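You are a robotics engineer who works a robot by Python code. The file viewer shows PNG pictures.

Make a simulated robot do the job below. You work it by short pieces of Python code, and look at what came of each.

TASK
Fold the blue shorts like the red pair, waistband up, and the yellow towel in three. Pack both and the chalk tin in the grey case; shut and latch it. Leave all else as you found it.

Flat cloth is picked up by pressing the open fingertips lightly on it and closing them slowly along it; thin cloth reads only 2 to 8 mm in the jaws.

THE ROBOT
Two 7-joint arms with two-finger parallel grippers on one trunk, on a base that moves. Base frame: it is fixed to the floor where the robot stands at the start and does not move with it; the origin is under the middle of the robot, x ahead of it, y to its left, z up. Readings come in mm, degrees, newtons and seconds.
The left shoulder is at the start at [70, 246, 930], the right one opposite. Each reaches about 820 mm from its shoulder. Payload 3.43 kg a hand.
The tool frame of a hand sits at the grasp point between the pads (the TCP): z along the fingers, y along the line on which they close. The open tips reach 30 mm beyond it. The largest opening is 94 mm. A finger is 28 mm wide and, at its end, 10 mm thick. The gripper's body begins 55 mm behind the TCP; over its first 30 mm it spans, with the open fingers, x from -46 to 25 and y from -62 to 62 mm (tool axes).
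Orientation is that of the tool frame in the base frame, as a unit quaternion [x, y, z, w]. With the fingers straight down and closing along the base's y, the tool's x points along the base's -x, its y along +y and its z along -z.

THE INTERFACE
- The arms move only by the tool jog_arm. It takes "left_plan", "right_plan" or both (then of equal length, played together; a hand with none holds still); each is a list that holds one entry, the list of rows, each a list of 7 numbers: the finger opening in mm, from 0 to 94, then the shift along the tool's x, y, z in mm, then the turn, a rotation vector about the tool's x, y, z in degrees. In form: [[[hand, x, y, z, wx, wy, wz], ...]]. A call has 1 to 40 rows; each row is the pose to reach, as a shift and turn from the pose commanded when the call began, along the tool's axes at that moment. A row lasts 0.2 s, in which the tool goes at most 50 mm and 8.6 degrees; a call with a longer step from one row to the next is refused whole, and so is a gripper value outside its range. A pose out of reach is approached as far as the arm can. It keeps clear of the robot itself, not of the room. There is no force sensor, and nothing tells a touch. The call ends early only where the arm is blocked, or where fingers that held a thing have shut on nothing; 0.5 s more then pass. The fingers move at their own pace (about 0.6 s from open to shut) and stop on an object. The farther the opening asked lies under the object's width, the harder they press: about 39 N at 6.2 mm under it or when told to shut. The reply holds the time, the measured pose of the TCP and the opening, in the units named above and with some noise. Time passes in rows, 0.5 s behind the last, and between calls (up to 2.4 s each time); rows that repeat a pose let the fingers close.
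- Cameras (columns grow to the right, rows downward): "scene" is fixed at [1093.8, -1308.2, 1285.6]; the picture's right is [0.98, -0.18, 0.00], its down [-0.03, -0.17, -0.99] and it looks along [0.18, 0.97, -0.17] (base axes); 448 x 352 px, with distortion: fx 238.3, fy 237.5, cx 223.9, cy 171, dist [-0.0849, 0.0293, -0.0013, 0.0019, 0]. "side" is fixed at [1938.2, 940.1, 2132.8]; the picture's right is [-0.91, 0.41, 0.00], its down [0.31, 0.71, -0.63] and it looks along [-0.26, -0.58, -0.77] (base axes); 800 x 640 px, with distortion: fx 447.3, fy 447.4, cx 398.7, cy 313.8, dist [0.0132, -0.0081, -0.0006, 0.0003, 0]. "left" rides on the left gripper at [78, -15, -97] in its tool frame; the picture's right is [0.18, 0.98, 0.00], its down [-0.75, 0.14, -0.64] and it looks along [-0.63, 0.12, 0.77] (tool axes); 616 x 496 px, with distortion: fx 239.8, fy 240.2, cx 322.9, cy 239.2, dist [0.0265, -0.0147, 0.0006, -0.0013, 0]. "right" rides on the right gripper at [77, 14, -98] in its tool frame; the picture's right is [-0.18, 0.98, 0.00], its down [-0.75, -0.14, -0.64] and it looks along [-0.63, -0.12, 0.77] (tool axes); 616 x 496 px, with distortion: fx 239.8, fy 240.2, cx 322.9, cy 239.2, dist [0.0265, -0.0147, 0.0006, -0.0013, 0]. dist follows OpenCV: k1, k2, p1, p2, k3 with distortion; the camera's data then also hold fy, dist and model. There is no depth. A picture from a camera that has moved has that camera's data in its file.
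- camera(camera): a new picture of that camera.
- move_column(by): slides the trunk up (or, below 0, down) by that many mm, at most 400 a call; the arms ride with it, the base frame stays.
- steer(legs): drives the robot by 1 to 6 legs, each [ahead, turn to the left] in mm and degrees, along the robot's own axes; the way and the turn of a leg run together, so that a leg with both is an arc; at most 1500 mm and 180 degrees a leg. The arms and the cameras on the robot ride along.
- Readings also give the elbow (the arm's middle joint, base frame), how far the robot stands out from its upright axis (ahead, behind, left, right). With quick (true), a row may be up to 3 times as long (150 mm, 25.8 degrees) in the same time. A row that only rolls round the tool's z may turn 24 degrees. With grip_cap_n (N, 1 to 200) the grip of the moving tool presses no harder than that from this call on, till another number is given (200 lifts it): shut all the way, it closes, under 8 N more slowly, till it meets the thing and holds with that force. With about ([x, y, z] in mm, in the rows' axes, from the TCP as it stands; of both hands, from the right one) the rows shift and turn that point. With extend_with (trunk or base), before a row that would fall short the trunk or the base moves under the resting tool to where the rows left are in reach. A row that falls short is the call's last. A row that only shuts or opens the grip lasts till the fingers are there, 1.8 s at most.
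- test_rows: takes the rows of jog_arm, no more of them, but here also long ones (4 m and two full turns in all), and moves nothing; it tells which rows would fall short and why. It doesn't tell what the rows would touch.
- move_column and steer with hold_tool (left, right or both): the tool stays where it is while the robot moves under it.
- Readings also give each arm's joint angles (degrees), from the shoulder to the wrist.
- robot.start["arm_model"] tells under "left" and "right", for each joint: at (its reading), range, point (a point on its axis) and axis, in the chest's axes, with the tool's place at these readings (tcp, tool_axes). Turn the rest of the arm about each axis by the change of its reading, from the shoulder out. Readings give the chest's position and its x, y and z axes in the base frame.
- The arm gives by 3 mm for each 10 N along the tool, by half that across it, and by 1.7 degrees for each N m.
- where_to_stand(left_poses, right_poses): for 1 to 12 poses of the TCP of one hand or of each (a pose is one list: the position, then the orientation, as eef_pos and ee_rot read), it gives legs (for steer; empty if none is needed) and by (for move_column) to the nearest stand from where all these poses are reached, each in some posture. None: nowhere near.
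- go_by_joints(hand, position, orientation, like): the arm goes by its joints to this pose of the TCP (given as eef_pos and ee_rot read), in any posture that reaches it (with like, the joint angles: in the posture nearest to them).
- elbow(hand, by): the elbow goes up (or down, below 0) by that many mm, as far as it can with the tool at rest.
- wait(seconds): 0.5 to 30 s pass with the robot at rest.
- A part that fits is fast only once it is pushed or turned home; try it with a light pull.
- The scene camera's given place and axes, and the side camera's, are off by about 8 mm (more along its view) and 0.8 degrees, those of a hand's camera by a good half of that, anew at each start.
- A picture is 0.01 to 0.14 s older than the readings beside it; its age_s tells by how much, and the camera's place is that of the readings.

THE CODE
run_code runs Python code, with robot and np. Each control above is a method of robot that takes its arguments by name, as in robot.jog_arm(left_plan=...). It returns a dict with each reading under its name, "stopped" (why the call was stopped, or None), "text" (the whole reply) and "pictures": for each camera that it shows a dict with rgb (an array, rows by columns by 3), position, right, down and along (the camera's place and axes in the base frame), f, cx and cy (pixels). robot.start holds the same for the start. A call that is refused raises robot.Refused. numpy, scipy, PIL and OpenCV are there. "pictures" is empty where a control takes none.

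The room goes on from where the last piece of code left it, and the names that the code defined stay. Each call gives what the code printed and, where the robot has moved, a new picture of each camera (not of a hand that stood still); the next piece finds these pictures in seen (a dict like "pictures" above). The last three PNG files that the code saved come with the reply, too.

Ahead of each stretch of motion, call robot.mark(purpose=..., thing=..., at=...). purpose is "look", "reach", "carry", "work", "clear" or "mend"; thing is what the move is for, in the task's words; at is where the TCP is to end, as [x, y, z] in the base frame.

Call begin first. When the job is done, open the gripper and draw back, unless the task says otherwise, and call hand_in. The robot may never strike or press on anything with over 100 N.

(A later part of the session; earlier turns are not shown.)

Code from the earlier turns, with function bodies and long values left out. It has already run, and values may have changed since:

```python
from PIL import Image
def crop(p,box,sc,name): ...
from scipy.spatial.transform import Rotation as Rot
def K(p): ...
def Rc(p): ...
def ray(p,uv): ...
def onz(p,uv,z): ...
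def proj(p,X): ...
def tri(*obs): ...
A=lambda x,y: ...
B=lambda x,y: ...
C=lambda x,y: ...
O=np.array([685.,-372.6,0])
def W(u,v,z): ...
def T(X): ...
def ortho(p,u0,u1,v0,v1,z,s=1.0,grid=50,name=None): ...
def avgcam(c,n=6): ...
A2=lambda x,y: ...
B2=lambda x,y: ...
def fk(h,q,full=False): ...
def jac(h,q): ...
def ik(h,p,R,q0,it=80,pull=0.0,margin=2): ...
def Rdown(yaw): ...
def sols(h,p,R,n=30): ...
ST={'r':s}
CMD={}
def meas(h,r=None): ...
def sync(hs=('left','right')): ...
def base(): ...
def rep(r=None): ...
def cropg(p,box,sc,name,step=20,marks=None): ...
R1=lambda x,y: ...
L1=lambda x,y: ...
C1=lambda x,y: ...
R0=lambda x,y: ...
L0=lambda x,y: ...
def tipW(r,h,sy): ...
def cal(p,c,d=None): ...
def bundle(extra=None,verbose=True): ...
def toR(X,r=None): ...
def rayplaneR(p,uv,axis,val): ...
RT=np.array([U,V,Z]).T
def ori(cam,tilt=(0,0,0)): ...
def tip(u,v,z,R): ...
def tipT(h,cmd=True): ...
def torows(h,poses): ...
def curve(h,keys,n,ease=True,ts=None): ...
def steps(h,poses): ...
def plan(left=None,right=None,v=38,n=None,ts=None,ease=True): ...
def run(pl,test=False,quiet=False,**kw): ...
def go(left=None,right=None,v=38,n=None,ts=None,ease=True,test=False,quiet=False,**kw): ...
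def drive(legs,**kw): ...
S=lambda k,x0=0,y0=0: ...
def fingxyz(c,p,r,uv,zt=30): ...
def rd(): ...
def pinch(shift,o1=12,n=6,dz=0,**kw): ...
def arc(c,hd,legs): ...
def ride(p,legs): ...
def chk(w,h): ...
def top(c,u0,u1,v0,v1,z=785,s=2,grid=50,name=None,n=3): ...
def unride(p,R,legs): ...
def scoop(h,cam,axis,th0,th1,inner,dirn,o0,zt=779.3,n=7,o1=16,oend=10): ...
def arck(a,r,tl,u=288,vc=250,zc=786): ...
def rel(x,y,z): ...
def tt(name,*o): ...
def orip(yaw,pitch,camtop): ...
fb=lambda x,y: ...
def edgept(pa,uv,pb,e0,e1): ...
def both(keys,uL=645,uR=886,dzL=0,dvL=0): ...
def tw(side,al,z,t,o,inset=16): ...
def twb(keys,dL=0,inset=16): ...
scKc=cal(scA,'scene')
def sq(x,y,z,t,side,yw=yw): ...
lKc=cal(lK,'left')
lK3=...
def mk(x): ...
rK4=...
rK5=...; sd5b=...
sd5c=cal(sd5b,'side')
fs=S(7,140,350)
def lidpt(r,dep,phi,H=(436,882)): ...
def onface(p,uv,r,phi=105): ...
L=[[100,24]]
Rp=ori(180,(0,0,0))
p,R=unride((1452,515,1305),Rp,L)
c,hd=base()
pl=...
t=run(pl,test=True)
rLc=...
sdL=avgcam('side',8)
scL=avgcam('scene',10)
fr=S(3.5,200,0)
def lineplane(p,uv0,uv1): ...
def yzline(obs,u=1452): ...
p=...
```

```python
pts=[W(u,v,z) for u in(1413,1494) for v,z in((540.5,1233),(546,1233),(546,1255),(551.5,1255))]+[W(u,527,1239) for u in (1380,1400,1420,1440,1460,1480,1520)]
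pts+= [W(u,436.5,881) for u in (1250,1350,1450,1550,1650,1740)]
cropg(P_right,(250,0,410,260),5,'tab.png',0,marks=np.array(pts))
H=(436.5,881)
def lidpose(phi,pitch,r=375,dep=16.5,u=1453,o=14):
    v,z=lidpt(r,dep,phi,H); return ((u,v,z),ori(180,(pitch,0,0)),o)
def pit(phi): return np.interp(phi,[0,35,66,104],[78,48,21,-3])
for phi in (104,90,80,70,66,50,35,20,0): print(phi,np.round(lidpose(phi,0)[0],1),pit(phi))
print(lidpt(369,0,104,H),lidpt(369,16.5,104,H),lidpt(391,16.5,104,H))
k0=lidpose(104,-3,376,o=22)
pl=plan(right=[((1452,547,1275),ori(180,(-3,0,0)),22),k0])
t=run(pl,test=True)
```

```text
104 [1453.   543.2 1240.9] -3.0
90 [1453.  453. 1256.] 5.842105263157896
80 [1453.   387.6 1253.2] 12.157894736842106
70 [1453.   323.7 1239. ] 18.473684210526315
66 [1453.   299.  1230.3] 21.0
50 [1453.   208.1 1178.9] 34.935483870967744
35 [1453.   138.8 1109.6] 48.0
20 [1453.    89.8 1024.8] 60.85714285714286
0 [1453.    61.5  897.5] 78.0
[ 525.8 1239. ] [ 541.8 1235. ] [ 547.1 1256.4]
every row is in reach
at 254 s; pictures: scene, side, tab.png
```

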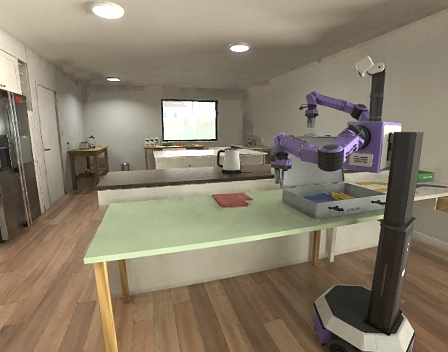

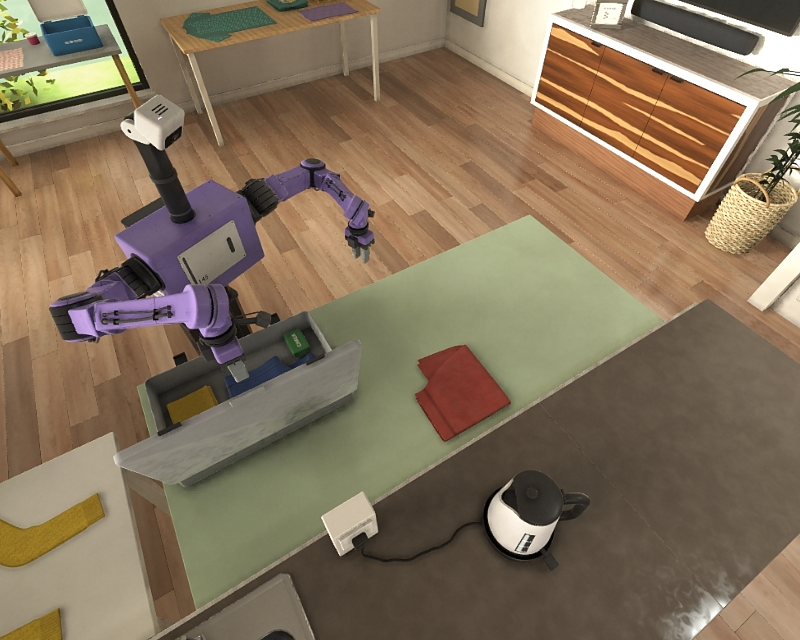

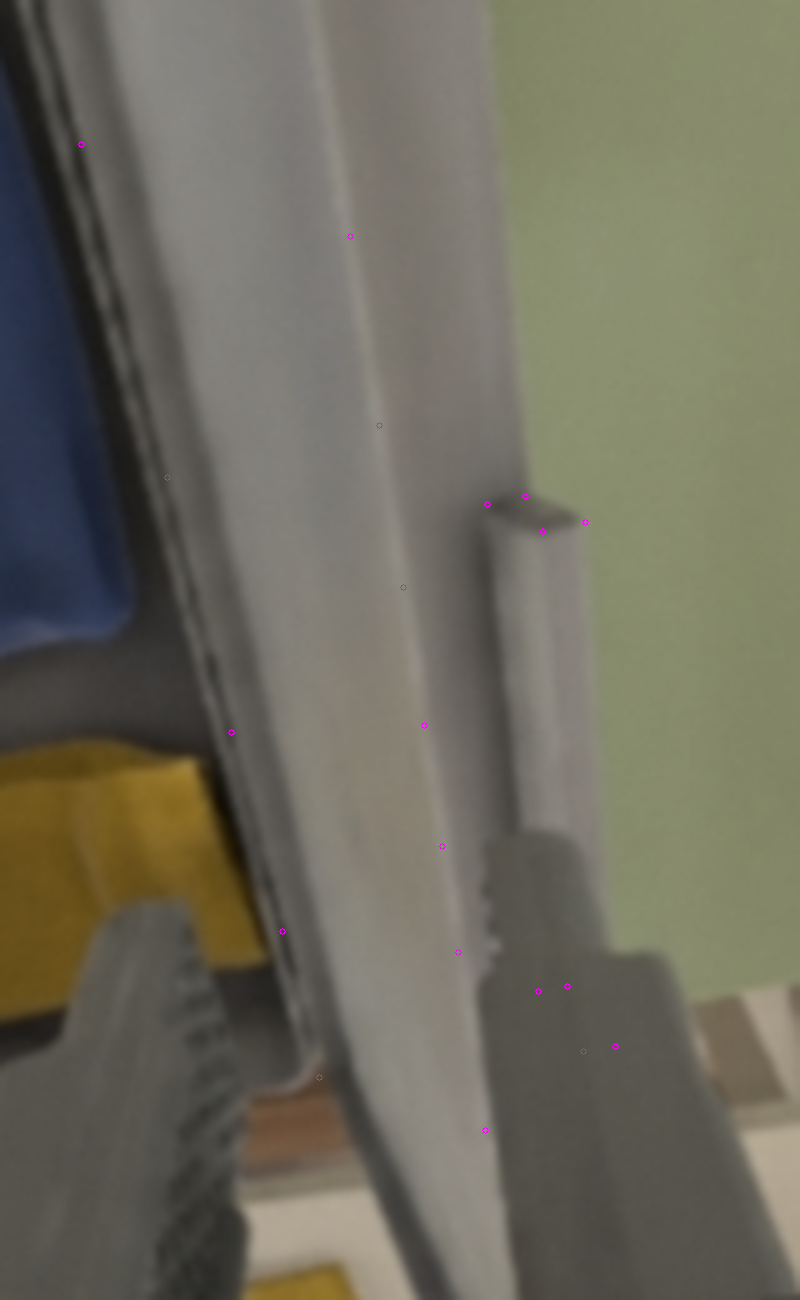

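```python
robot.mark(purpose='reach',thing='grey case lid (its tab)',at=[float(x) for x in tip(1453,545,1243,ori(180,(-3,0,0)))])
pl=plan(right=[((1452,546,1275),ori(180,(-3,0,0)),22),((1453,545,1243),ori(180,(-3,0,0)),22)],v=22)
r=run(pl)
p=cal(avgcam('right',4),'right'); P_tab0=p
cropg(p,(230,60,420,300),5,'tab.png',0,marks=np.array(pts))
```

```text
t 255.9 stopped None chest [1433.1  -96.9 1254.7] head 112.6
  left [ 923.7   60.3 1039.3] err [-0.7  0.4 -0.4] open 30.4 q [ 136  110   46  131  -59 -123  -22] elb [ 937. -272. 1184.]
  right [1451.9  546.6 1272.5] err [-1.1  0.  -0.5] open 23.0 q [124  34  68  62  71 129 -88] elb [1677.  318. 1387.]
at 256 s; pictures: scene, right, side, tab.png
```

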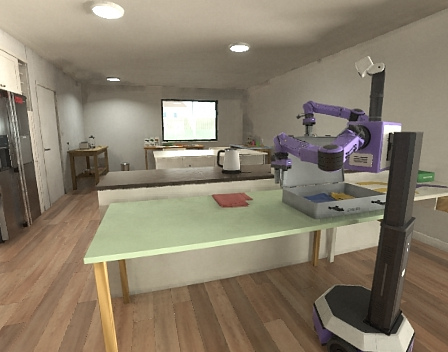

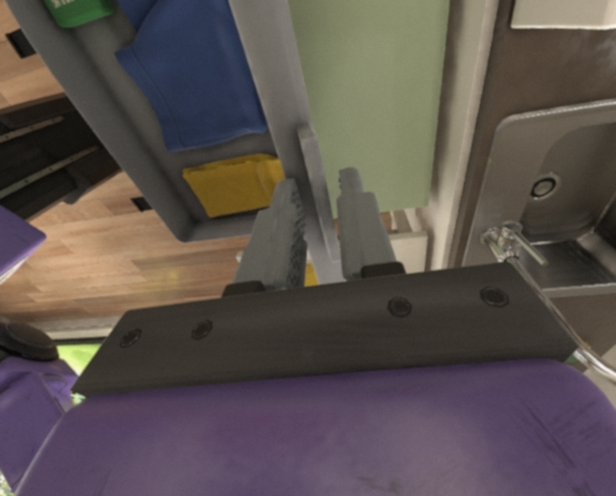

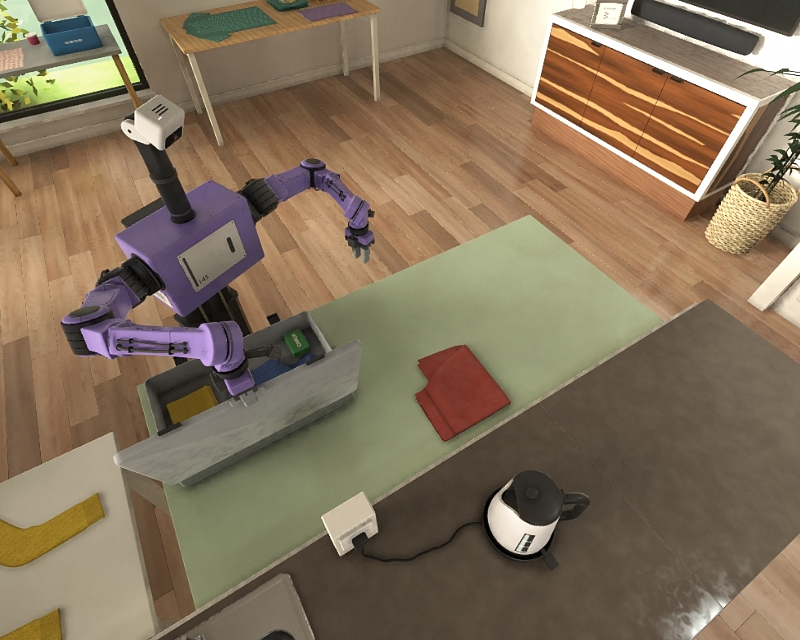

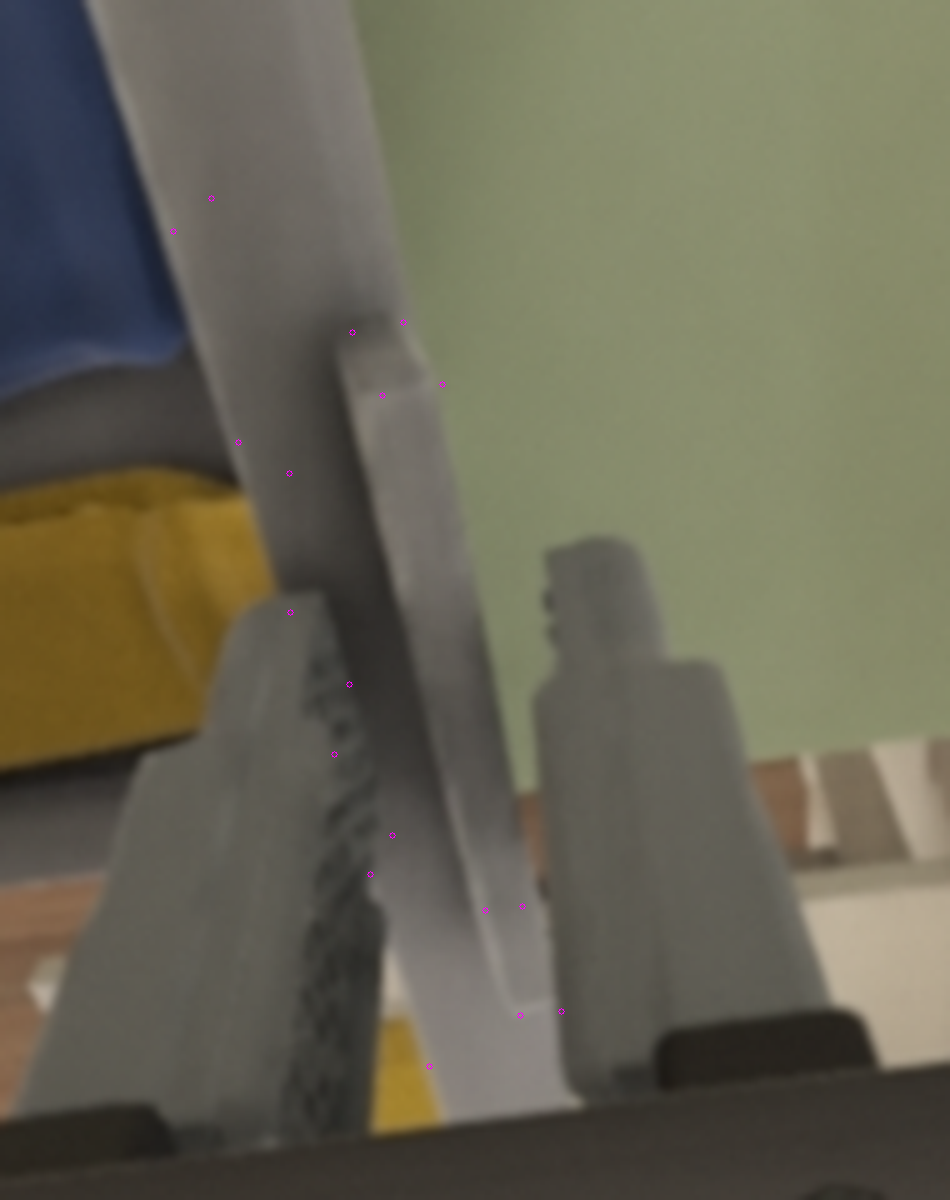

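```python
a=S(5,250,0); b=S(5,230,60)
for n,x,y in [('bf',(487,505),(333,335)),('bb',(525,497),(390,315)),('tf',(543,532),(372,398)),('tb',(583,522),(428,382))]:
    tt(n,(P_right,a(*x)),(P_tab0,b(*y)))
# finger tips projected
pm,Rm=meas('right'); o=ST['r']['right_opening']/2
ft=[pm+Rm@np.array([x,y,30]) for x in (7,-7,14) for y in (-o,o)]
print(np.round((proj(P_tab0,ft)+0.5-np.array([230,60]))*5))
keys=[lidpose(ph,pit(ph),r=r_,dep=16,o=o_) for ph,r_,o_ in [(101,376.5,15),(96,375.5,14),(90,375,14),(84,375,14),(78,375,14),(72,375,14),(66,375,14)]]
pl=plan(right=keys,v=24)
print(len(pl['right']))
t=run(pl,test=True)
```

```text
bf [1411.3  540.  1240.4] [0.3, 0.3]
bb [1411.7  545.5 1236.9] [0.6, 0.6]
tf [1412.2  545.7 1258.4] [0.1, 0.1]
tb [1412.   550.7 1258. ] [0.3, 0.3]
[[352. 660.]
 [548. 627.]
 [380. 760.]
 [564. 730.]
 [336. 606.]
 [539. 570.]]
14
every row is in reach
at 256 s; pictures: scene, side
```

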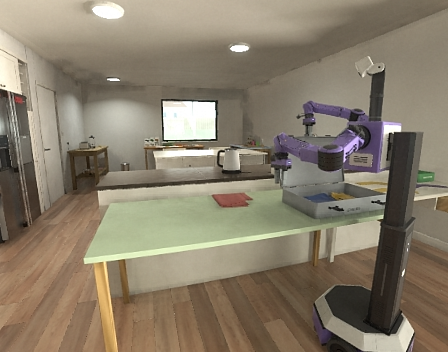

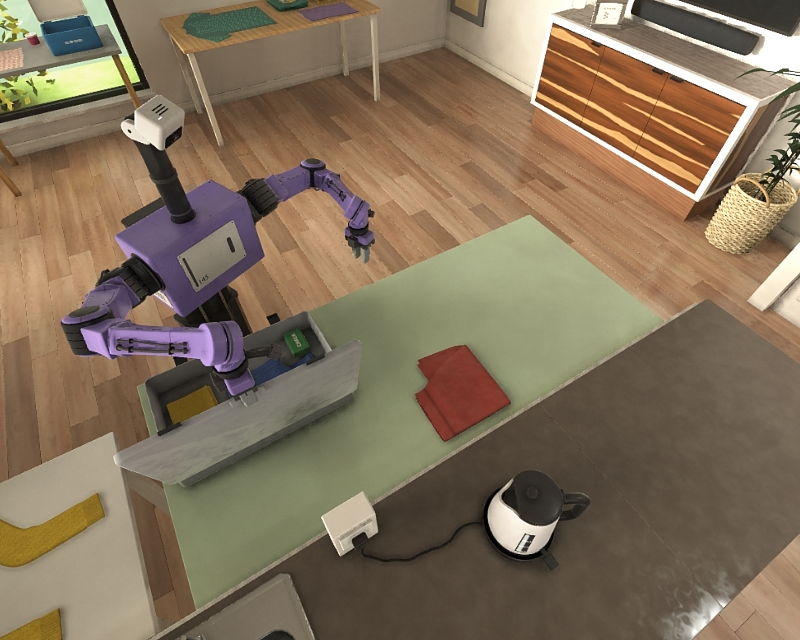

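```python
keys=[lidpose(ph,pit(ph),r=r_,dep=16,o=o_) for ph,r_,o_ in [(102.5,378,14),(96,378,13),(90,378,13),(84,378,13),(78,378,13),(72,378,13),(66,378,13)]]
keys=[(k[0],k[1],13) for k in keys]
pl=plan(right=keys,v=24)
t=run(pl,test=True)
if 'every row' in t['text']:
    robot.mark(purpose='work',thing='grey case lid (shut it)',at=[float(x) for x in pl['right'][-1][0]])
    r=run(pl)
    p=cal(avgcam('right',4),'right'); P_tab1=p
    cropg(p,(230,60,420,300),5,'tab.png',0)
```

```text
every row is in reach
t 259.1 stopped None chest [1433.2  -97.1 1254.2] head 112.6
  left [ 923.9   60.  1039.4] err [-0.5  0.2 -0.3] open 30.4 q [ 136  110   46  131  -59 -123  -22] elb [ 937. -272. 1183.]
  right [1452.5  286.5 1261.1] err [-0.5 -0.1  0.3] open 13.3 q [135  54  86 134  68 124 -32] elb [1780.  274. 1389.]
at 259 s; pictures: scene, right, side, tab.png
```

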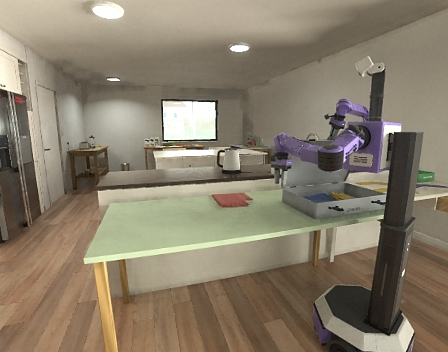

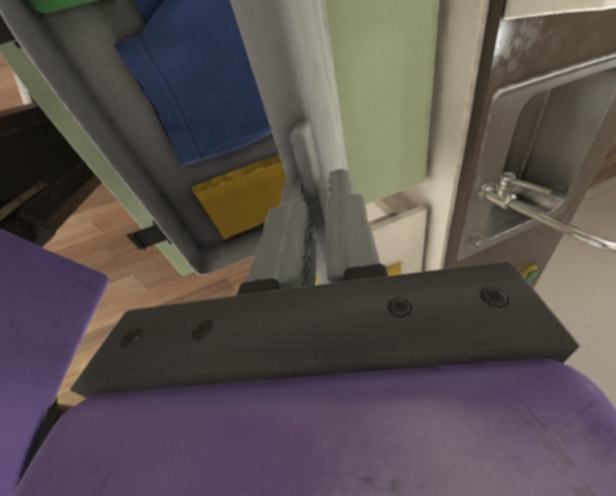

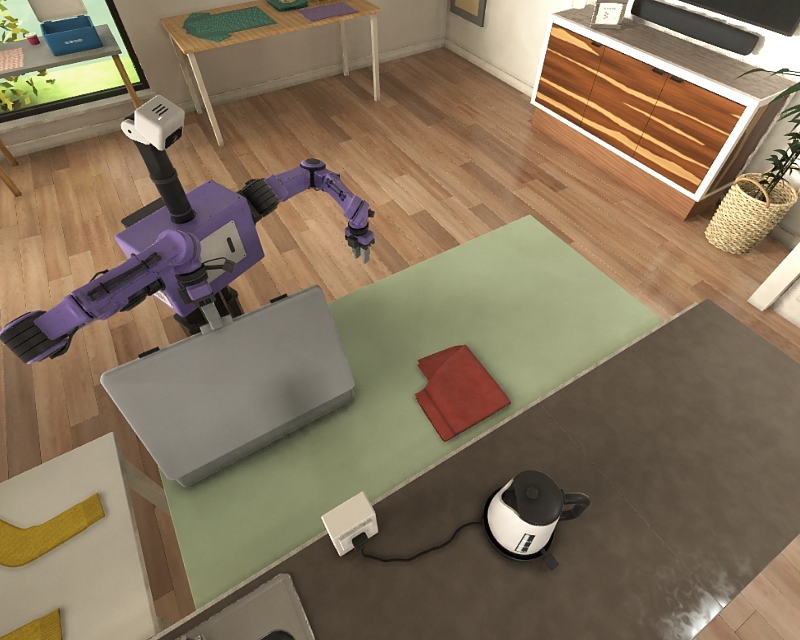

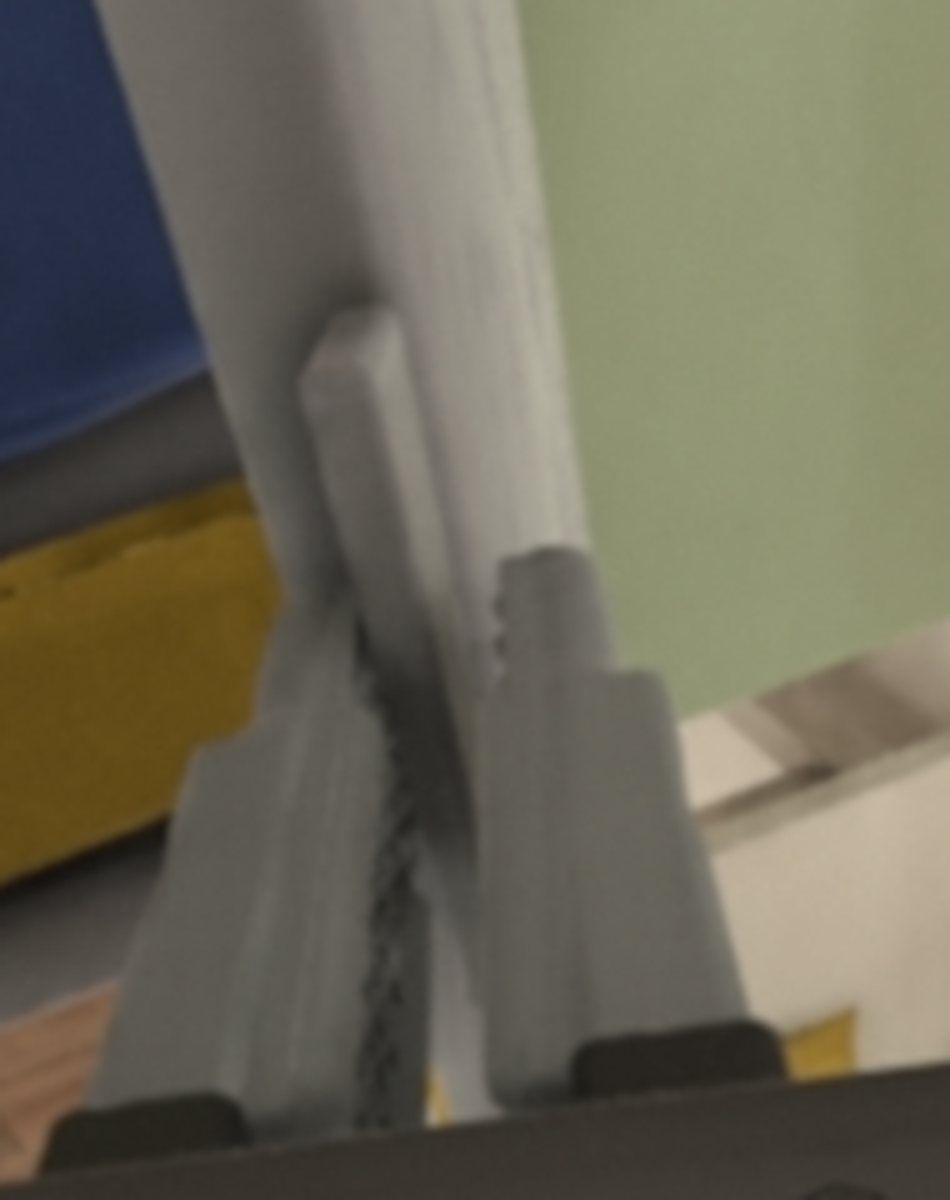

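```python
def onu(p,uv,u):
    o,d=ray(p,uv) if len(np.shape(ray(p,uv)))==2 else (np.array(p['position']),ray(p,uv))
    o2=T(o); d2=T(o+100*np.array(d))-o2
    return o2+d2*(u-o2[0])/d2[0]
def intool(X,h='right'):
    pm,Rm=meas(h); return Rm.T@(W(*X)-pm)
for n,x in [('tf',(303,385)),('tb',(372,370)),('bf',(335,312)),('bb',(392,303))]:
    X=onu(P_tab1,b(*x),1411.8); print(n,X.round(1),intool(X).round(1),'r',np.hypot(X[1]-H[0],X[2]-H[1]).round(1))
print(tipT('right',False))
for legs in ([[-300,0]],[[-320,0]],[[-320,-8]],[[-300,-12]],[[-300,-24]]):
    c,hd=arc(*base(),legs); a_=np.radians(hd)
    sh=np.array([c[0]+70*np.cos(a_)+246*np.sin(a_),c[1]+70*np.sin(a_)-246*np.cos(a_),1254])
    out=[]
    for ph in (66,50,35,20,10,0):
        k=lidpose(ph,pit(ph),r=378); w=T(W(*k[0])-220*k[1][:,2]); d=w[:2]-c
        out.append((ph,int(np.linalg.norm(w-sh)),int(d@[np.cos(a_),np.sin(a_)]),int(d@[-np.sin(a_),np.cos(a_)]),int(w[2])))
    print(legs,c.round(),round(hd),out)
```

```text
tf [1411.8  287.2 1241. ] [40.6 -6.6 19.1] r 389.7
tb [1411.8  293.3 1242.9] [40.6 -0.2 19.4] r 389.2
bf [1411.8  296.5 1219.8] [40.6 -5.5 42.2] r 366.6
bb [1411.8  301.8 1223. ] [40.6  0.7 41.1] r 367.6
[1452.4  297.3 1233.1]
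[[-300, 0]] [1548. -374.] 113 [(66, 556, 584, -139, 1438), (50, 431, 456, -86, 1361), (35, 350, 356, -45, 1258), (20, 337, 284, -15, 1132), (10, 372, 253, -2, 1040), (0, 432, 237, 4, 943)]
[[-320, 0]] [1556. -393.] 113 [(66, 575, 604, -139, 1438), (50, 449, 476, -86, 1361), (35, 366, 376, -45, 1258), (20, 350, 304, -15, 1132), (10, 383, 273, -2, 1040), (0, 441, 257, 4, 943)]
[[-320, -8]] [1535. -400.] 105 [(66, 604, 619, -76, 1438), (50, 475, 485, -41, 1361), (35, 388, 381, -14, 1258), (20, 365, 306, 5, 1132), (10, 393, 273, 13, 1040), (0, 448, 256, 18, 943)]
[[-300, -12]] [1519. -384.] 101 [(66, 600, 604, -46, 1438), (50, 470, 468, -20, 1361), (35, 381, 362, 0, 1258), (20, 358, 286, 13, 1132), (10, 386, 253, 19, 1040), (0, 443, 235, 22, 943)]
[[-300, -24]] [1488. -390.] 89 [(66, 640, 607, 49, 1438), (50, 506, 469, 46, 1361), (35, 411, 361, 43, 1258), (20, 378, 283, 41, 1132), (10, 400, 250, 41, 1040), (0, 452, 232, 40, 943)]
at 259 s; pictures: none, as the robot has not moved
```

```python
k=lidpose(63.5,pit(63.5),r=374.5,dep=16,o=13)
pl=plan(right=[k],n=2,ease=False)
t=run(pl,test=True)
if 'every row' in t['text']:
    robot.mark(purpose='work',thing='grey case lid (shut it)',at=[float(x) for x in pl['right'][-1][0]])
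    r=run(pl)
    keep=CMD['right']
    r=drive([[-320,0]],hold_tool='right')
    print('drift',T(meas('right')[0])-T(keep[0]),np.degrees(Rot.from_matrix(keep[1].T@meas('right')[1]).as_rotvec()).round(1))
    p=cal(avgcam('right',4),'right'); P_tab2=p
    cropg(p,(230,60,420,300),5,'tab.png',0)
```

```text
every row is in reach
t 260.0 stopped None chest [1433.2  -97.2 1254.2] head 112.6
  left [ 923.8   59.9 1039.4] err [-0.6  0.1 -0.3] open 30.4 q [ 136  110   46  131  -59 -123  -22] elb [ 937. -272. 1183.]
  right [1452.4  271.9 1250.8] err [-0.6  0.  -0.1] open 13.3 q [134  53  87 138  67 123 -28] elb [1777.  275. 1391.]
t 270.7 stopped None chest [1552.7 -385.3 1254.8] head 112.4
  left [1043.9 -226.4 1039.5] err [0. 0. 0.] open 30.4 q [ 136  110   46  131  -59 -123  -22] elb [1056. -558. 1184.]
  right [1451.1  279.3 1251.6] err [0. 0. 0.] open 13.3 q [117  23  75  67  61 105 -59] elb [1738.   38. 1376.]
drift [-1.9  7.3  0.7] [ 0.1 -0.1 -0. ]
at 271 s; pictures: scene, right, left, side, tab.png
```

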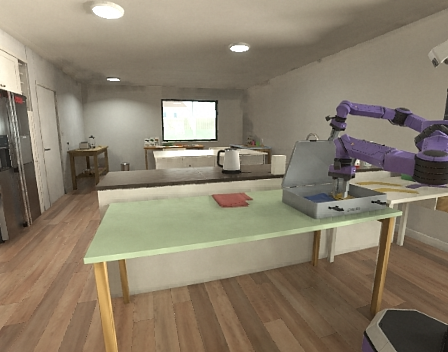

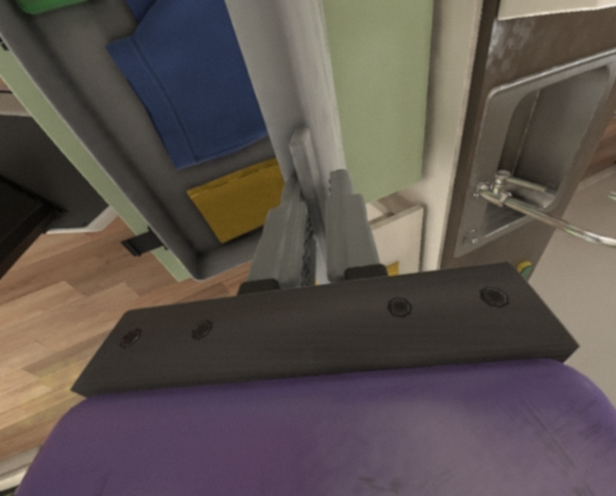

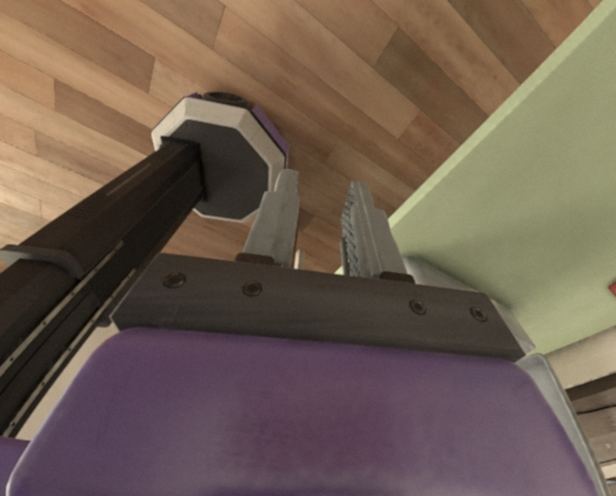

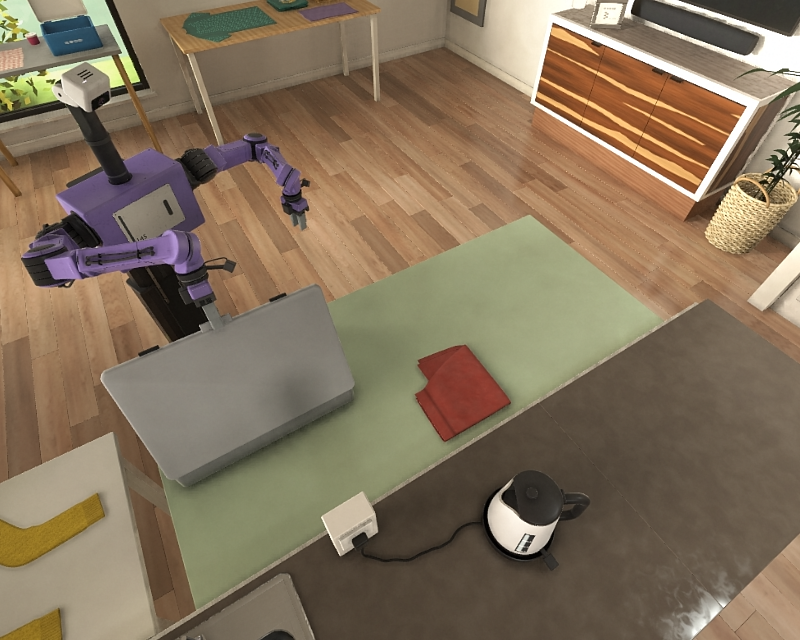

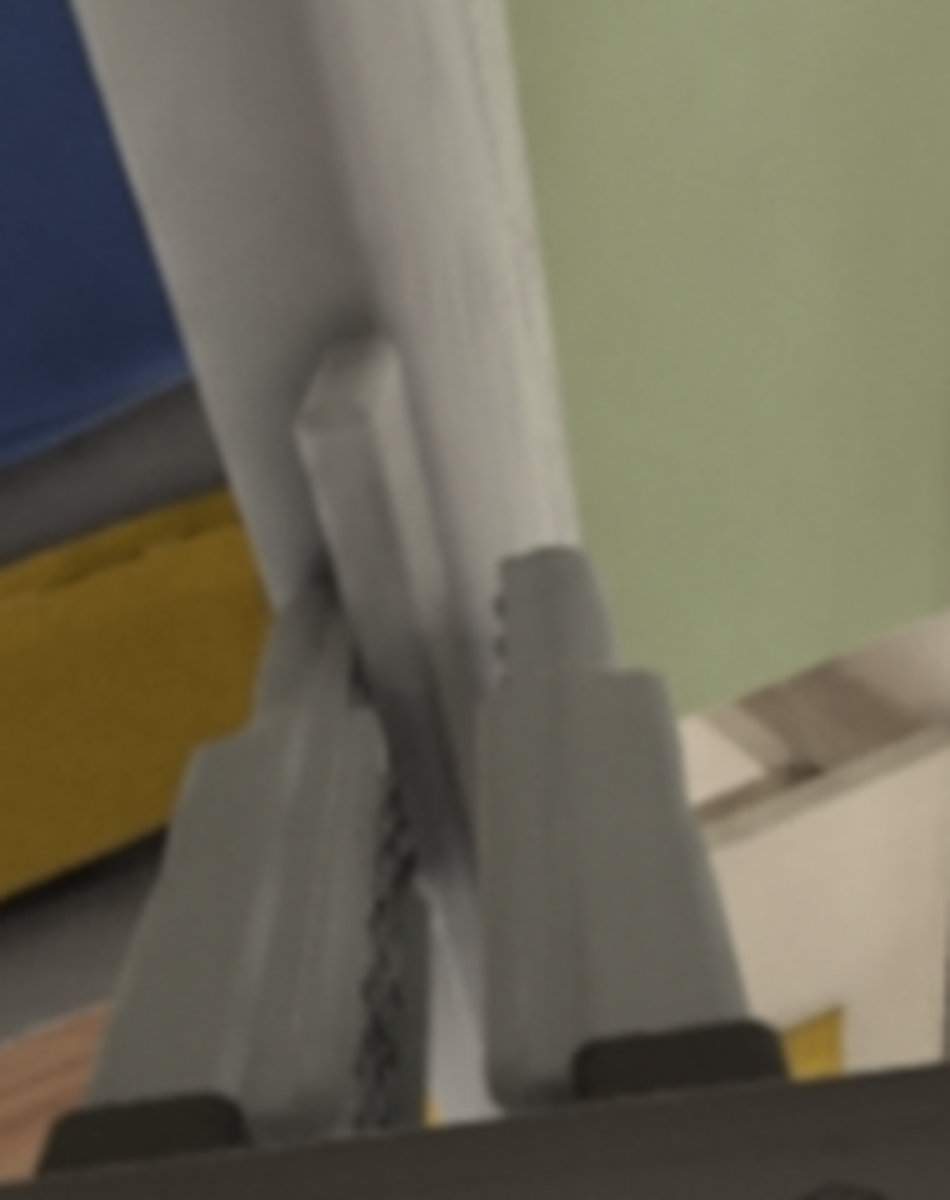

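```python
for n,x in [('tf',(297,430)),('tb',(366,420)),('bf',(333,340)),('bb',(392,335))]:
    X=onu(P_tab2,b(*x),1411.8); print(n,X.round(1),intool(X).round(1),'r',np.hypot(X[1]-H[0],X[2]-H[1]).round(1))
tp=tipT('right'); print(tp, np.hypot(tp[1]-H[0],tp[2]-H[1]), np.degrees(np.arctan2(tp[2]-H[1],H[0]-tp[1]))-2.45)
def pit(phi): return np.interp(phi,[0,35,63.5,66,104],[80,49,23.2,21,-3])
keys=[lidpose(ph,pit(ph),r=r_,dep=16,o=13,u=1452) for ph,r_ in [(58,373.5),(50,374),(42,374),(34,374.5),(26,374.5),(18,375),(10,375),(5,375.5),(0,375.5)]]
pl=plan(right=keys,v=24); print(len(pl['right']))
t=run(pl,test=True)
print({k:v for k,v in t.items() if k not in('text','pictures')})
```

```text
tf [1411.8  277.5 1238.9] [39.3 -6.7 11. ] r 391.6
tb [1411.8  282.8 1242.1] [39.3 -0.5 10.1] r 392.5
bf [1411.8  288.4 1215.9] [39.4 -5.6 36.3] r 366.2
bb [1411.8  293.2 1220.7] [39.4  0.7 33.8] r 368.7
[1451.2  291.  1224. ] 372.57884971781647 64.56845153104054
22
every row is in reach
{'stopped': None, 'every row is in reach': ''}
at 271 s; pictures: scene, side
```

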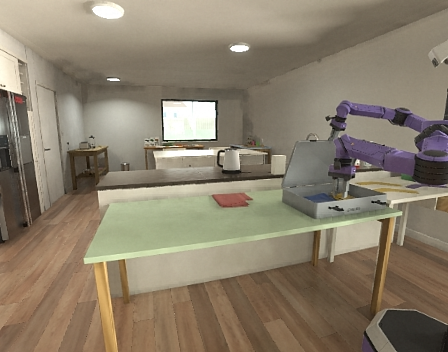

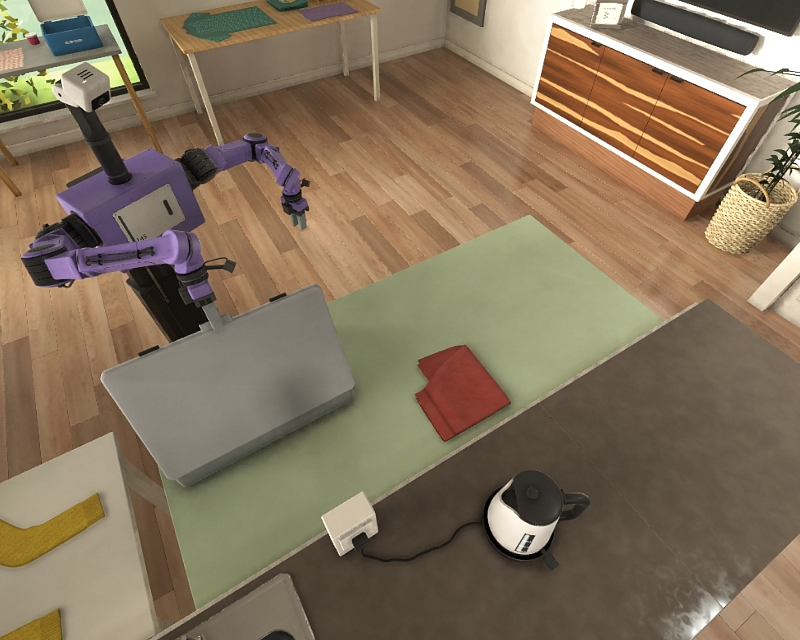

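```python
ph=np.array([58,50,42,34,26,18,10,5,2,0.2])
keys=[lidpose(p_,pit(p_),r=r_,dep=16,o=13,u=1452) for p_,r_ in zip(ph,[373.5,374,374,374.5,374.5,375,375,375.5,375.5,375.5])]
ts=np.cumsum(np.abs(np.diff(np.r_[64.5,ph]))*np.array([1,1,1,1,1,1,1.1,1.4,1.8,2.2]))
pl=plan(right=keys,ts=ts,v=25); print(len(pl['right']))
t=run(pl,test=True)
if 'every row' in t['text']:
    robot.mark(purpose='work',thing='grey case lid (shut it)',at=[float(x) for x in pl['right'][-1][0]])
    r=run(pl)
    p=cal(avgcam('right',4),'right'); P_tab3=p
    cropg(p,(130,0,480,300),3.5,'tab.png',0)
    ps=cal(avgcam('scene',6),'scene'); cropg(ps,(270,150,420,240),8,'sc.png',0)
```

```text
23
every row is in reach
t 275.8 stopped None chest [1552.  -383.9 1254.7] head 112.4
  left [1043.3 -225.3 1039.1] err [-0.6  1.1 -0.4] open 30.4 q [ 136  110   46  131  -59 -123  -22] elb [1056. -558. 1184.]
  right [1451.4   32.2  903.2] err [-0.6  0.7 -0.4] open 13.7 q [ 89 -18  30 101 -12 140  21] elb [1556.  -15. 1225.]
at 276 s; pictures: scene, right, side, tab.png, sc.png
```

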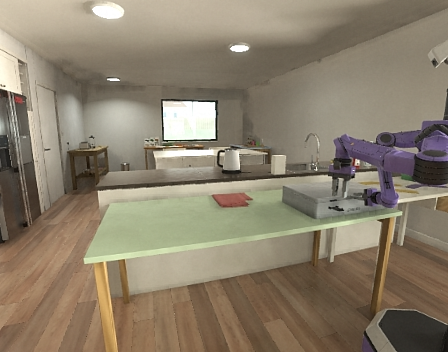

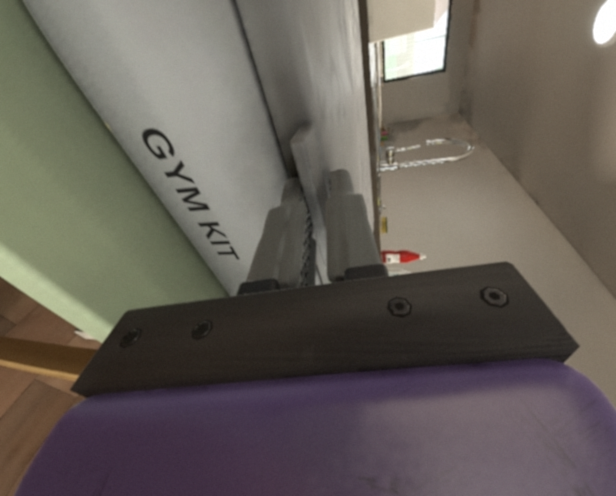

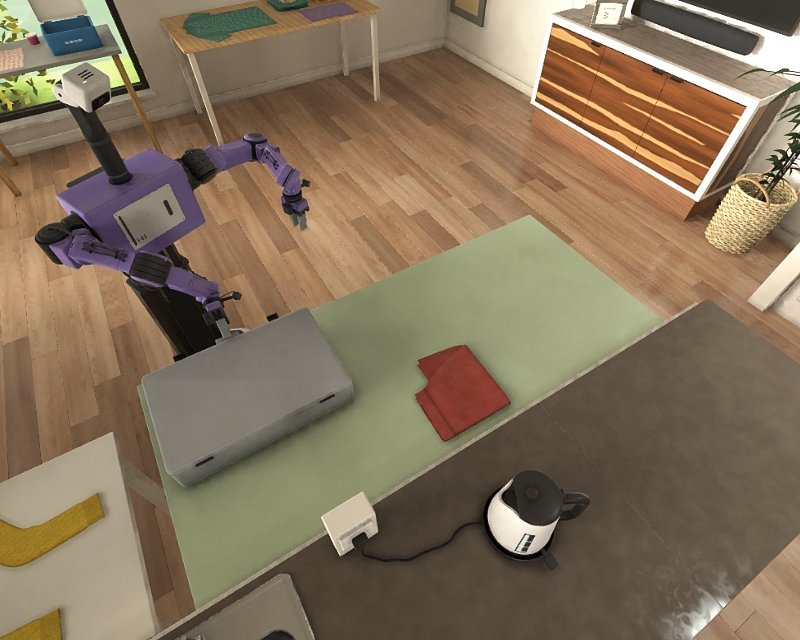

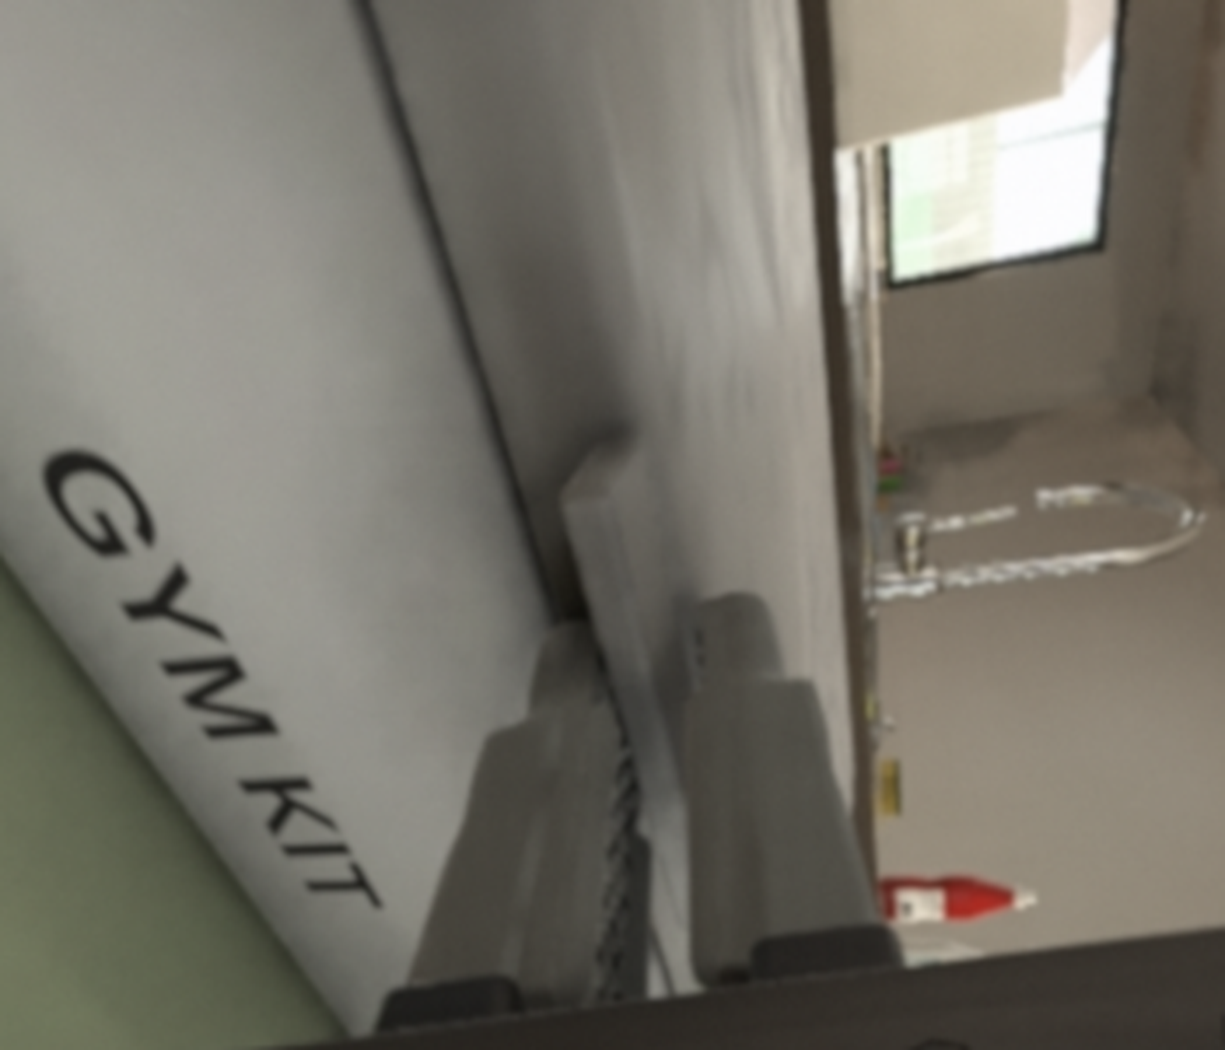

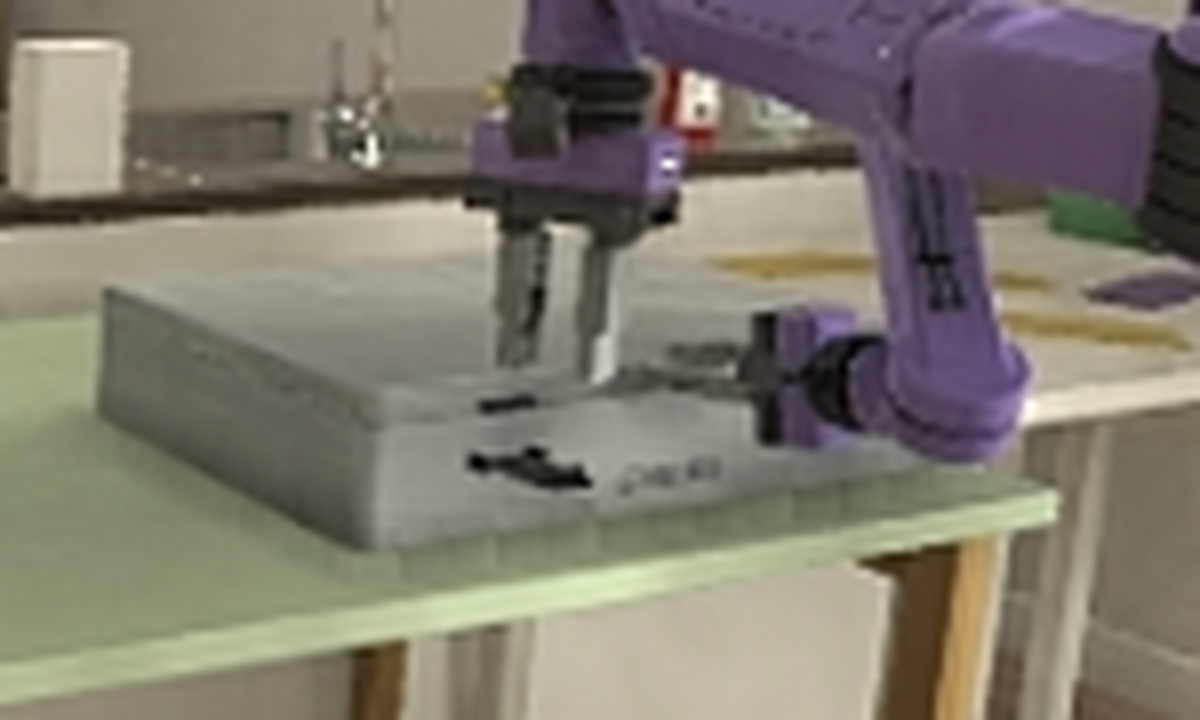

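```python
print([ (j['range']) for j in robot.start['arm_model']['right']['joints']] if isinstance(robot.start['arm_model']['right'],dict) and 'joints' in robot.start['arm_model']['right'] else robot.start['arm_model']['right'])
Rl=RT.T@CMD['left'][1]; print('left axes',Rl.round(2), np.degrees(np.arctan2(Rl[1,0],Rl[0,0])))
def onv(p,uv,v):
    o,d=ray(p,uv); o2=T(o); d2=T(o+100*np.array(d))-o2
    return o2+d2*(v-o2[1])/d2[1]
c=S(3.5,130,0)
print('cam',T(P_tab3['position']))
for x in [(800,20),(815,250),(830,450)]: print('far edge',onv(P_tab3,c(*x),430).round(1))
for x in [(365,5),(450,270),(550,590)]: print('seam',onv(P_tab3,c(*x),66).round(1))
for x in [(5,560),(170,790),(345,1030)]: print('foot',onv(P_tab3,c(*x),66).round(1))
ims=[]
for p,box in [(P_tab1,(115,205,185,275)),(P_tab2,(108,212,178,282)),(P_tab0,(110,170,180,240))]:
    ims.append(cropg(p,box,8,'x.png',0))
Image.fromarray(np.hstack(ims)).save('latch.png')
ps=cal(avgcam('side',6),'side'); cropg(ps,(130,280,370,500),5,'sd.png',0)
```

```text
{'at': [140.0, 11.17, 65.3, 69.59, 97.77, 121.03, -170.63], 'range': [[-66.0, 170.0], [-23.0, 147.0], [-147.0, 147.0], [2.0, 144.0], [-164.0, 164.0], [-164.0, 164.0], [-172.0, 172.0]], 'point': [[69.9, -177.2, 0.1], [69.9, -246.4, 0.1], [124.7, -263.2, 65.3], [265.3, -276.1, 213.7], [345.4, -208.5, 250.6], [487.8, -33.9, 281.7], [487.8, -33.9, 226.7]], 'axis': [[0.0, -1.0, -0.0001], [0.7661, 0.0001, -0.6428], [0.6306, -0.1939, 0.7515], [-0.6439, 0.4099, 0.646], [0.626, 0.7677, 0.1368], [-0.1397, 0.8546, -0.5002], [0.0006, 0.0, -1.0]], 'slides': [False, False, False, False, False, False, False], 'tcp': [487.9, -33.9, 91.7], 'tool_axes': [[-1.0, 0.0011, -0.0006], [0.0011, 1.0, 0.0], [0.0006, 0.0, -1.0]]}
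left axes [[-0.9 -0.4 -0. ]
 [-0.4  0.9 -0. ]
 [ 0.   0.  -1. ]] -157.71452383081865
cam [1378.9  -58.   934.4]
far edge [1358.5  430.   903.2]
far edge [1437.8  430.   902.8]
far edge [1528.   430.   903.6]
seam [1363.1   66.   879.3]
seam [1388.2   66.   879.7]
seam [1432.3   66.   880.1]
foot [1416.2   66.   779.4]
foot [1469.    66.   778.7]
foot [1556.8   66.   778.7]
at 276 s; pictures: x.png, latch.png, sd.png
```

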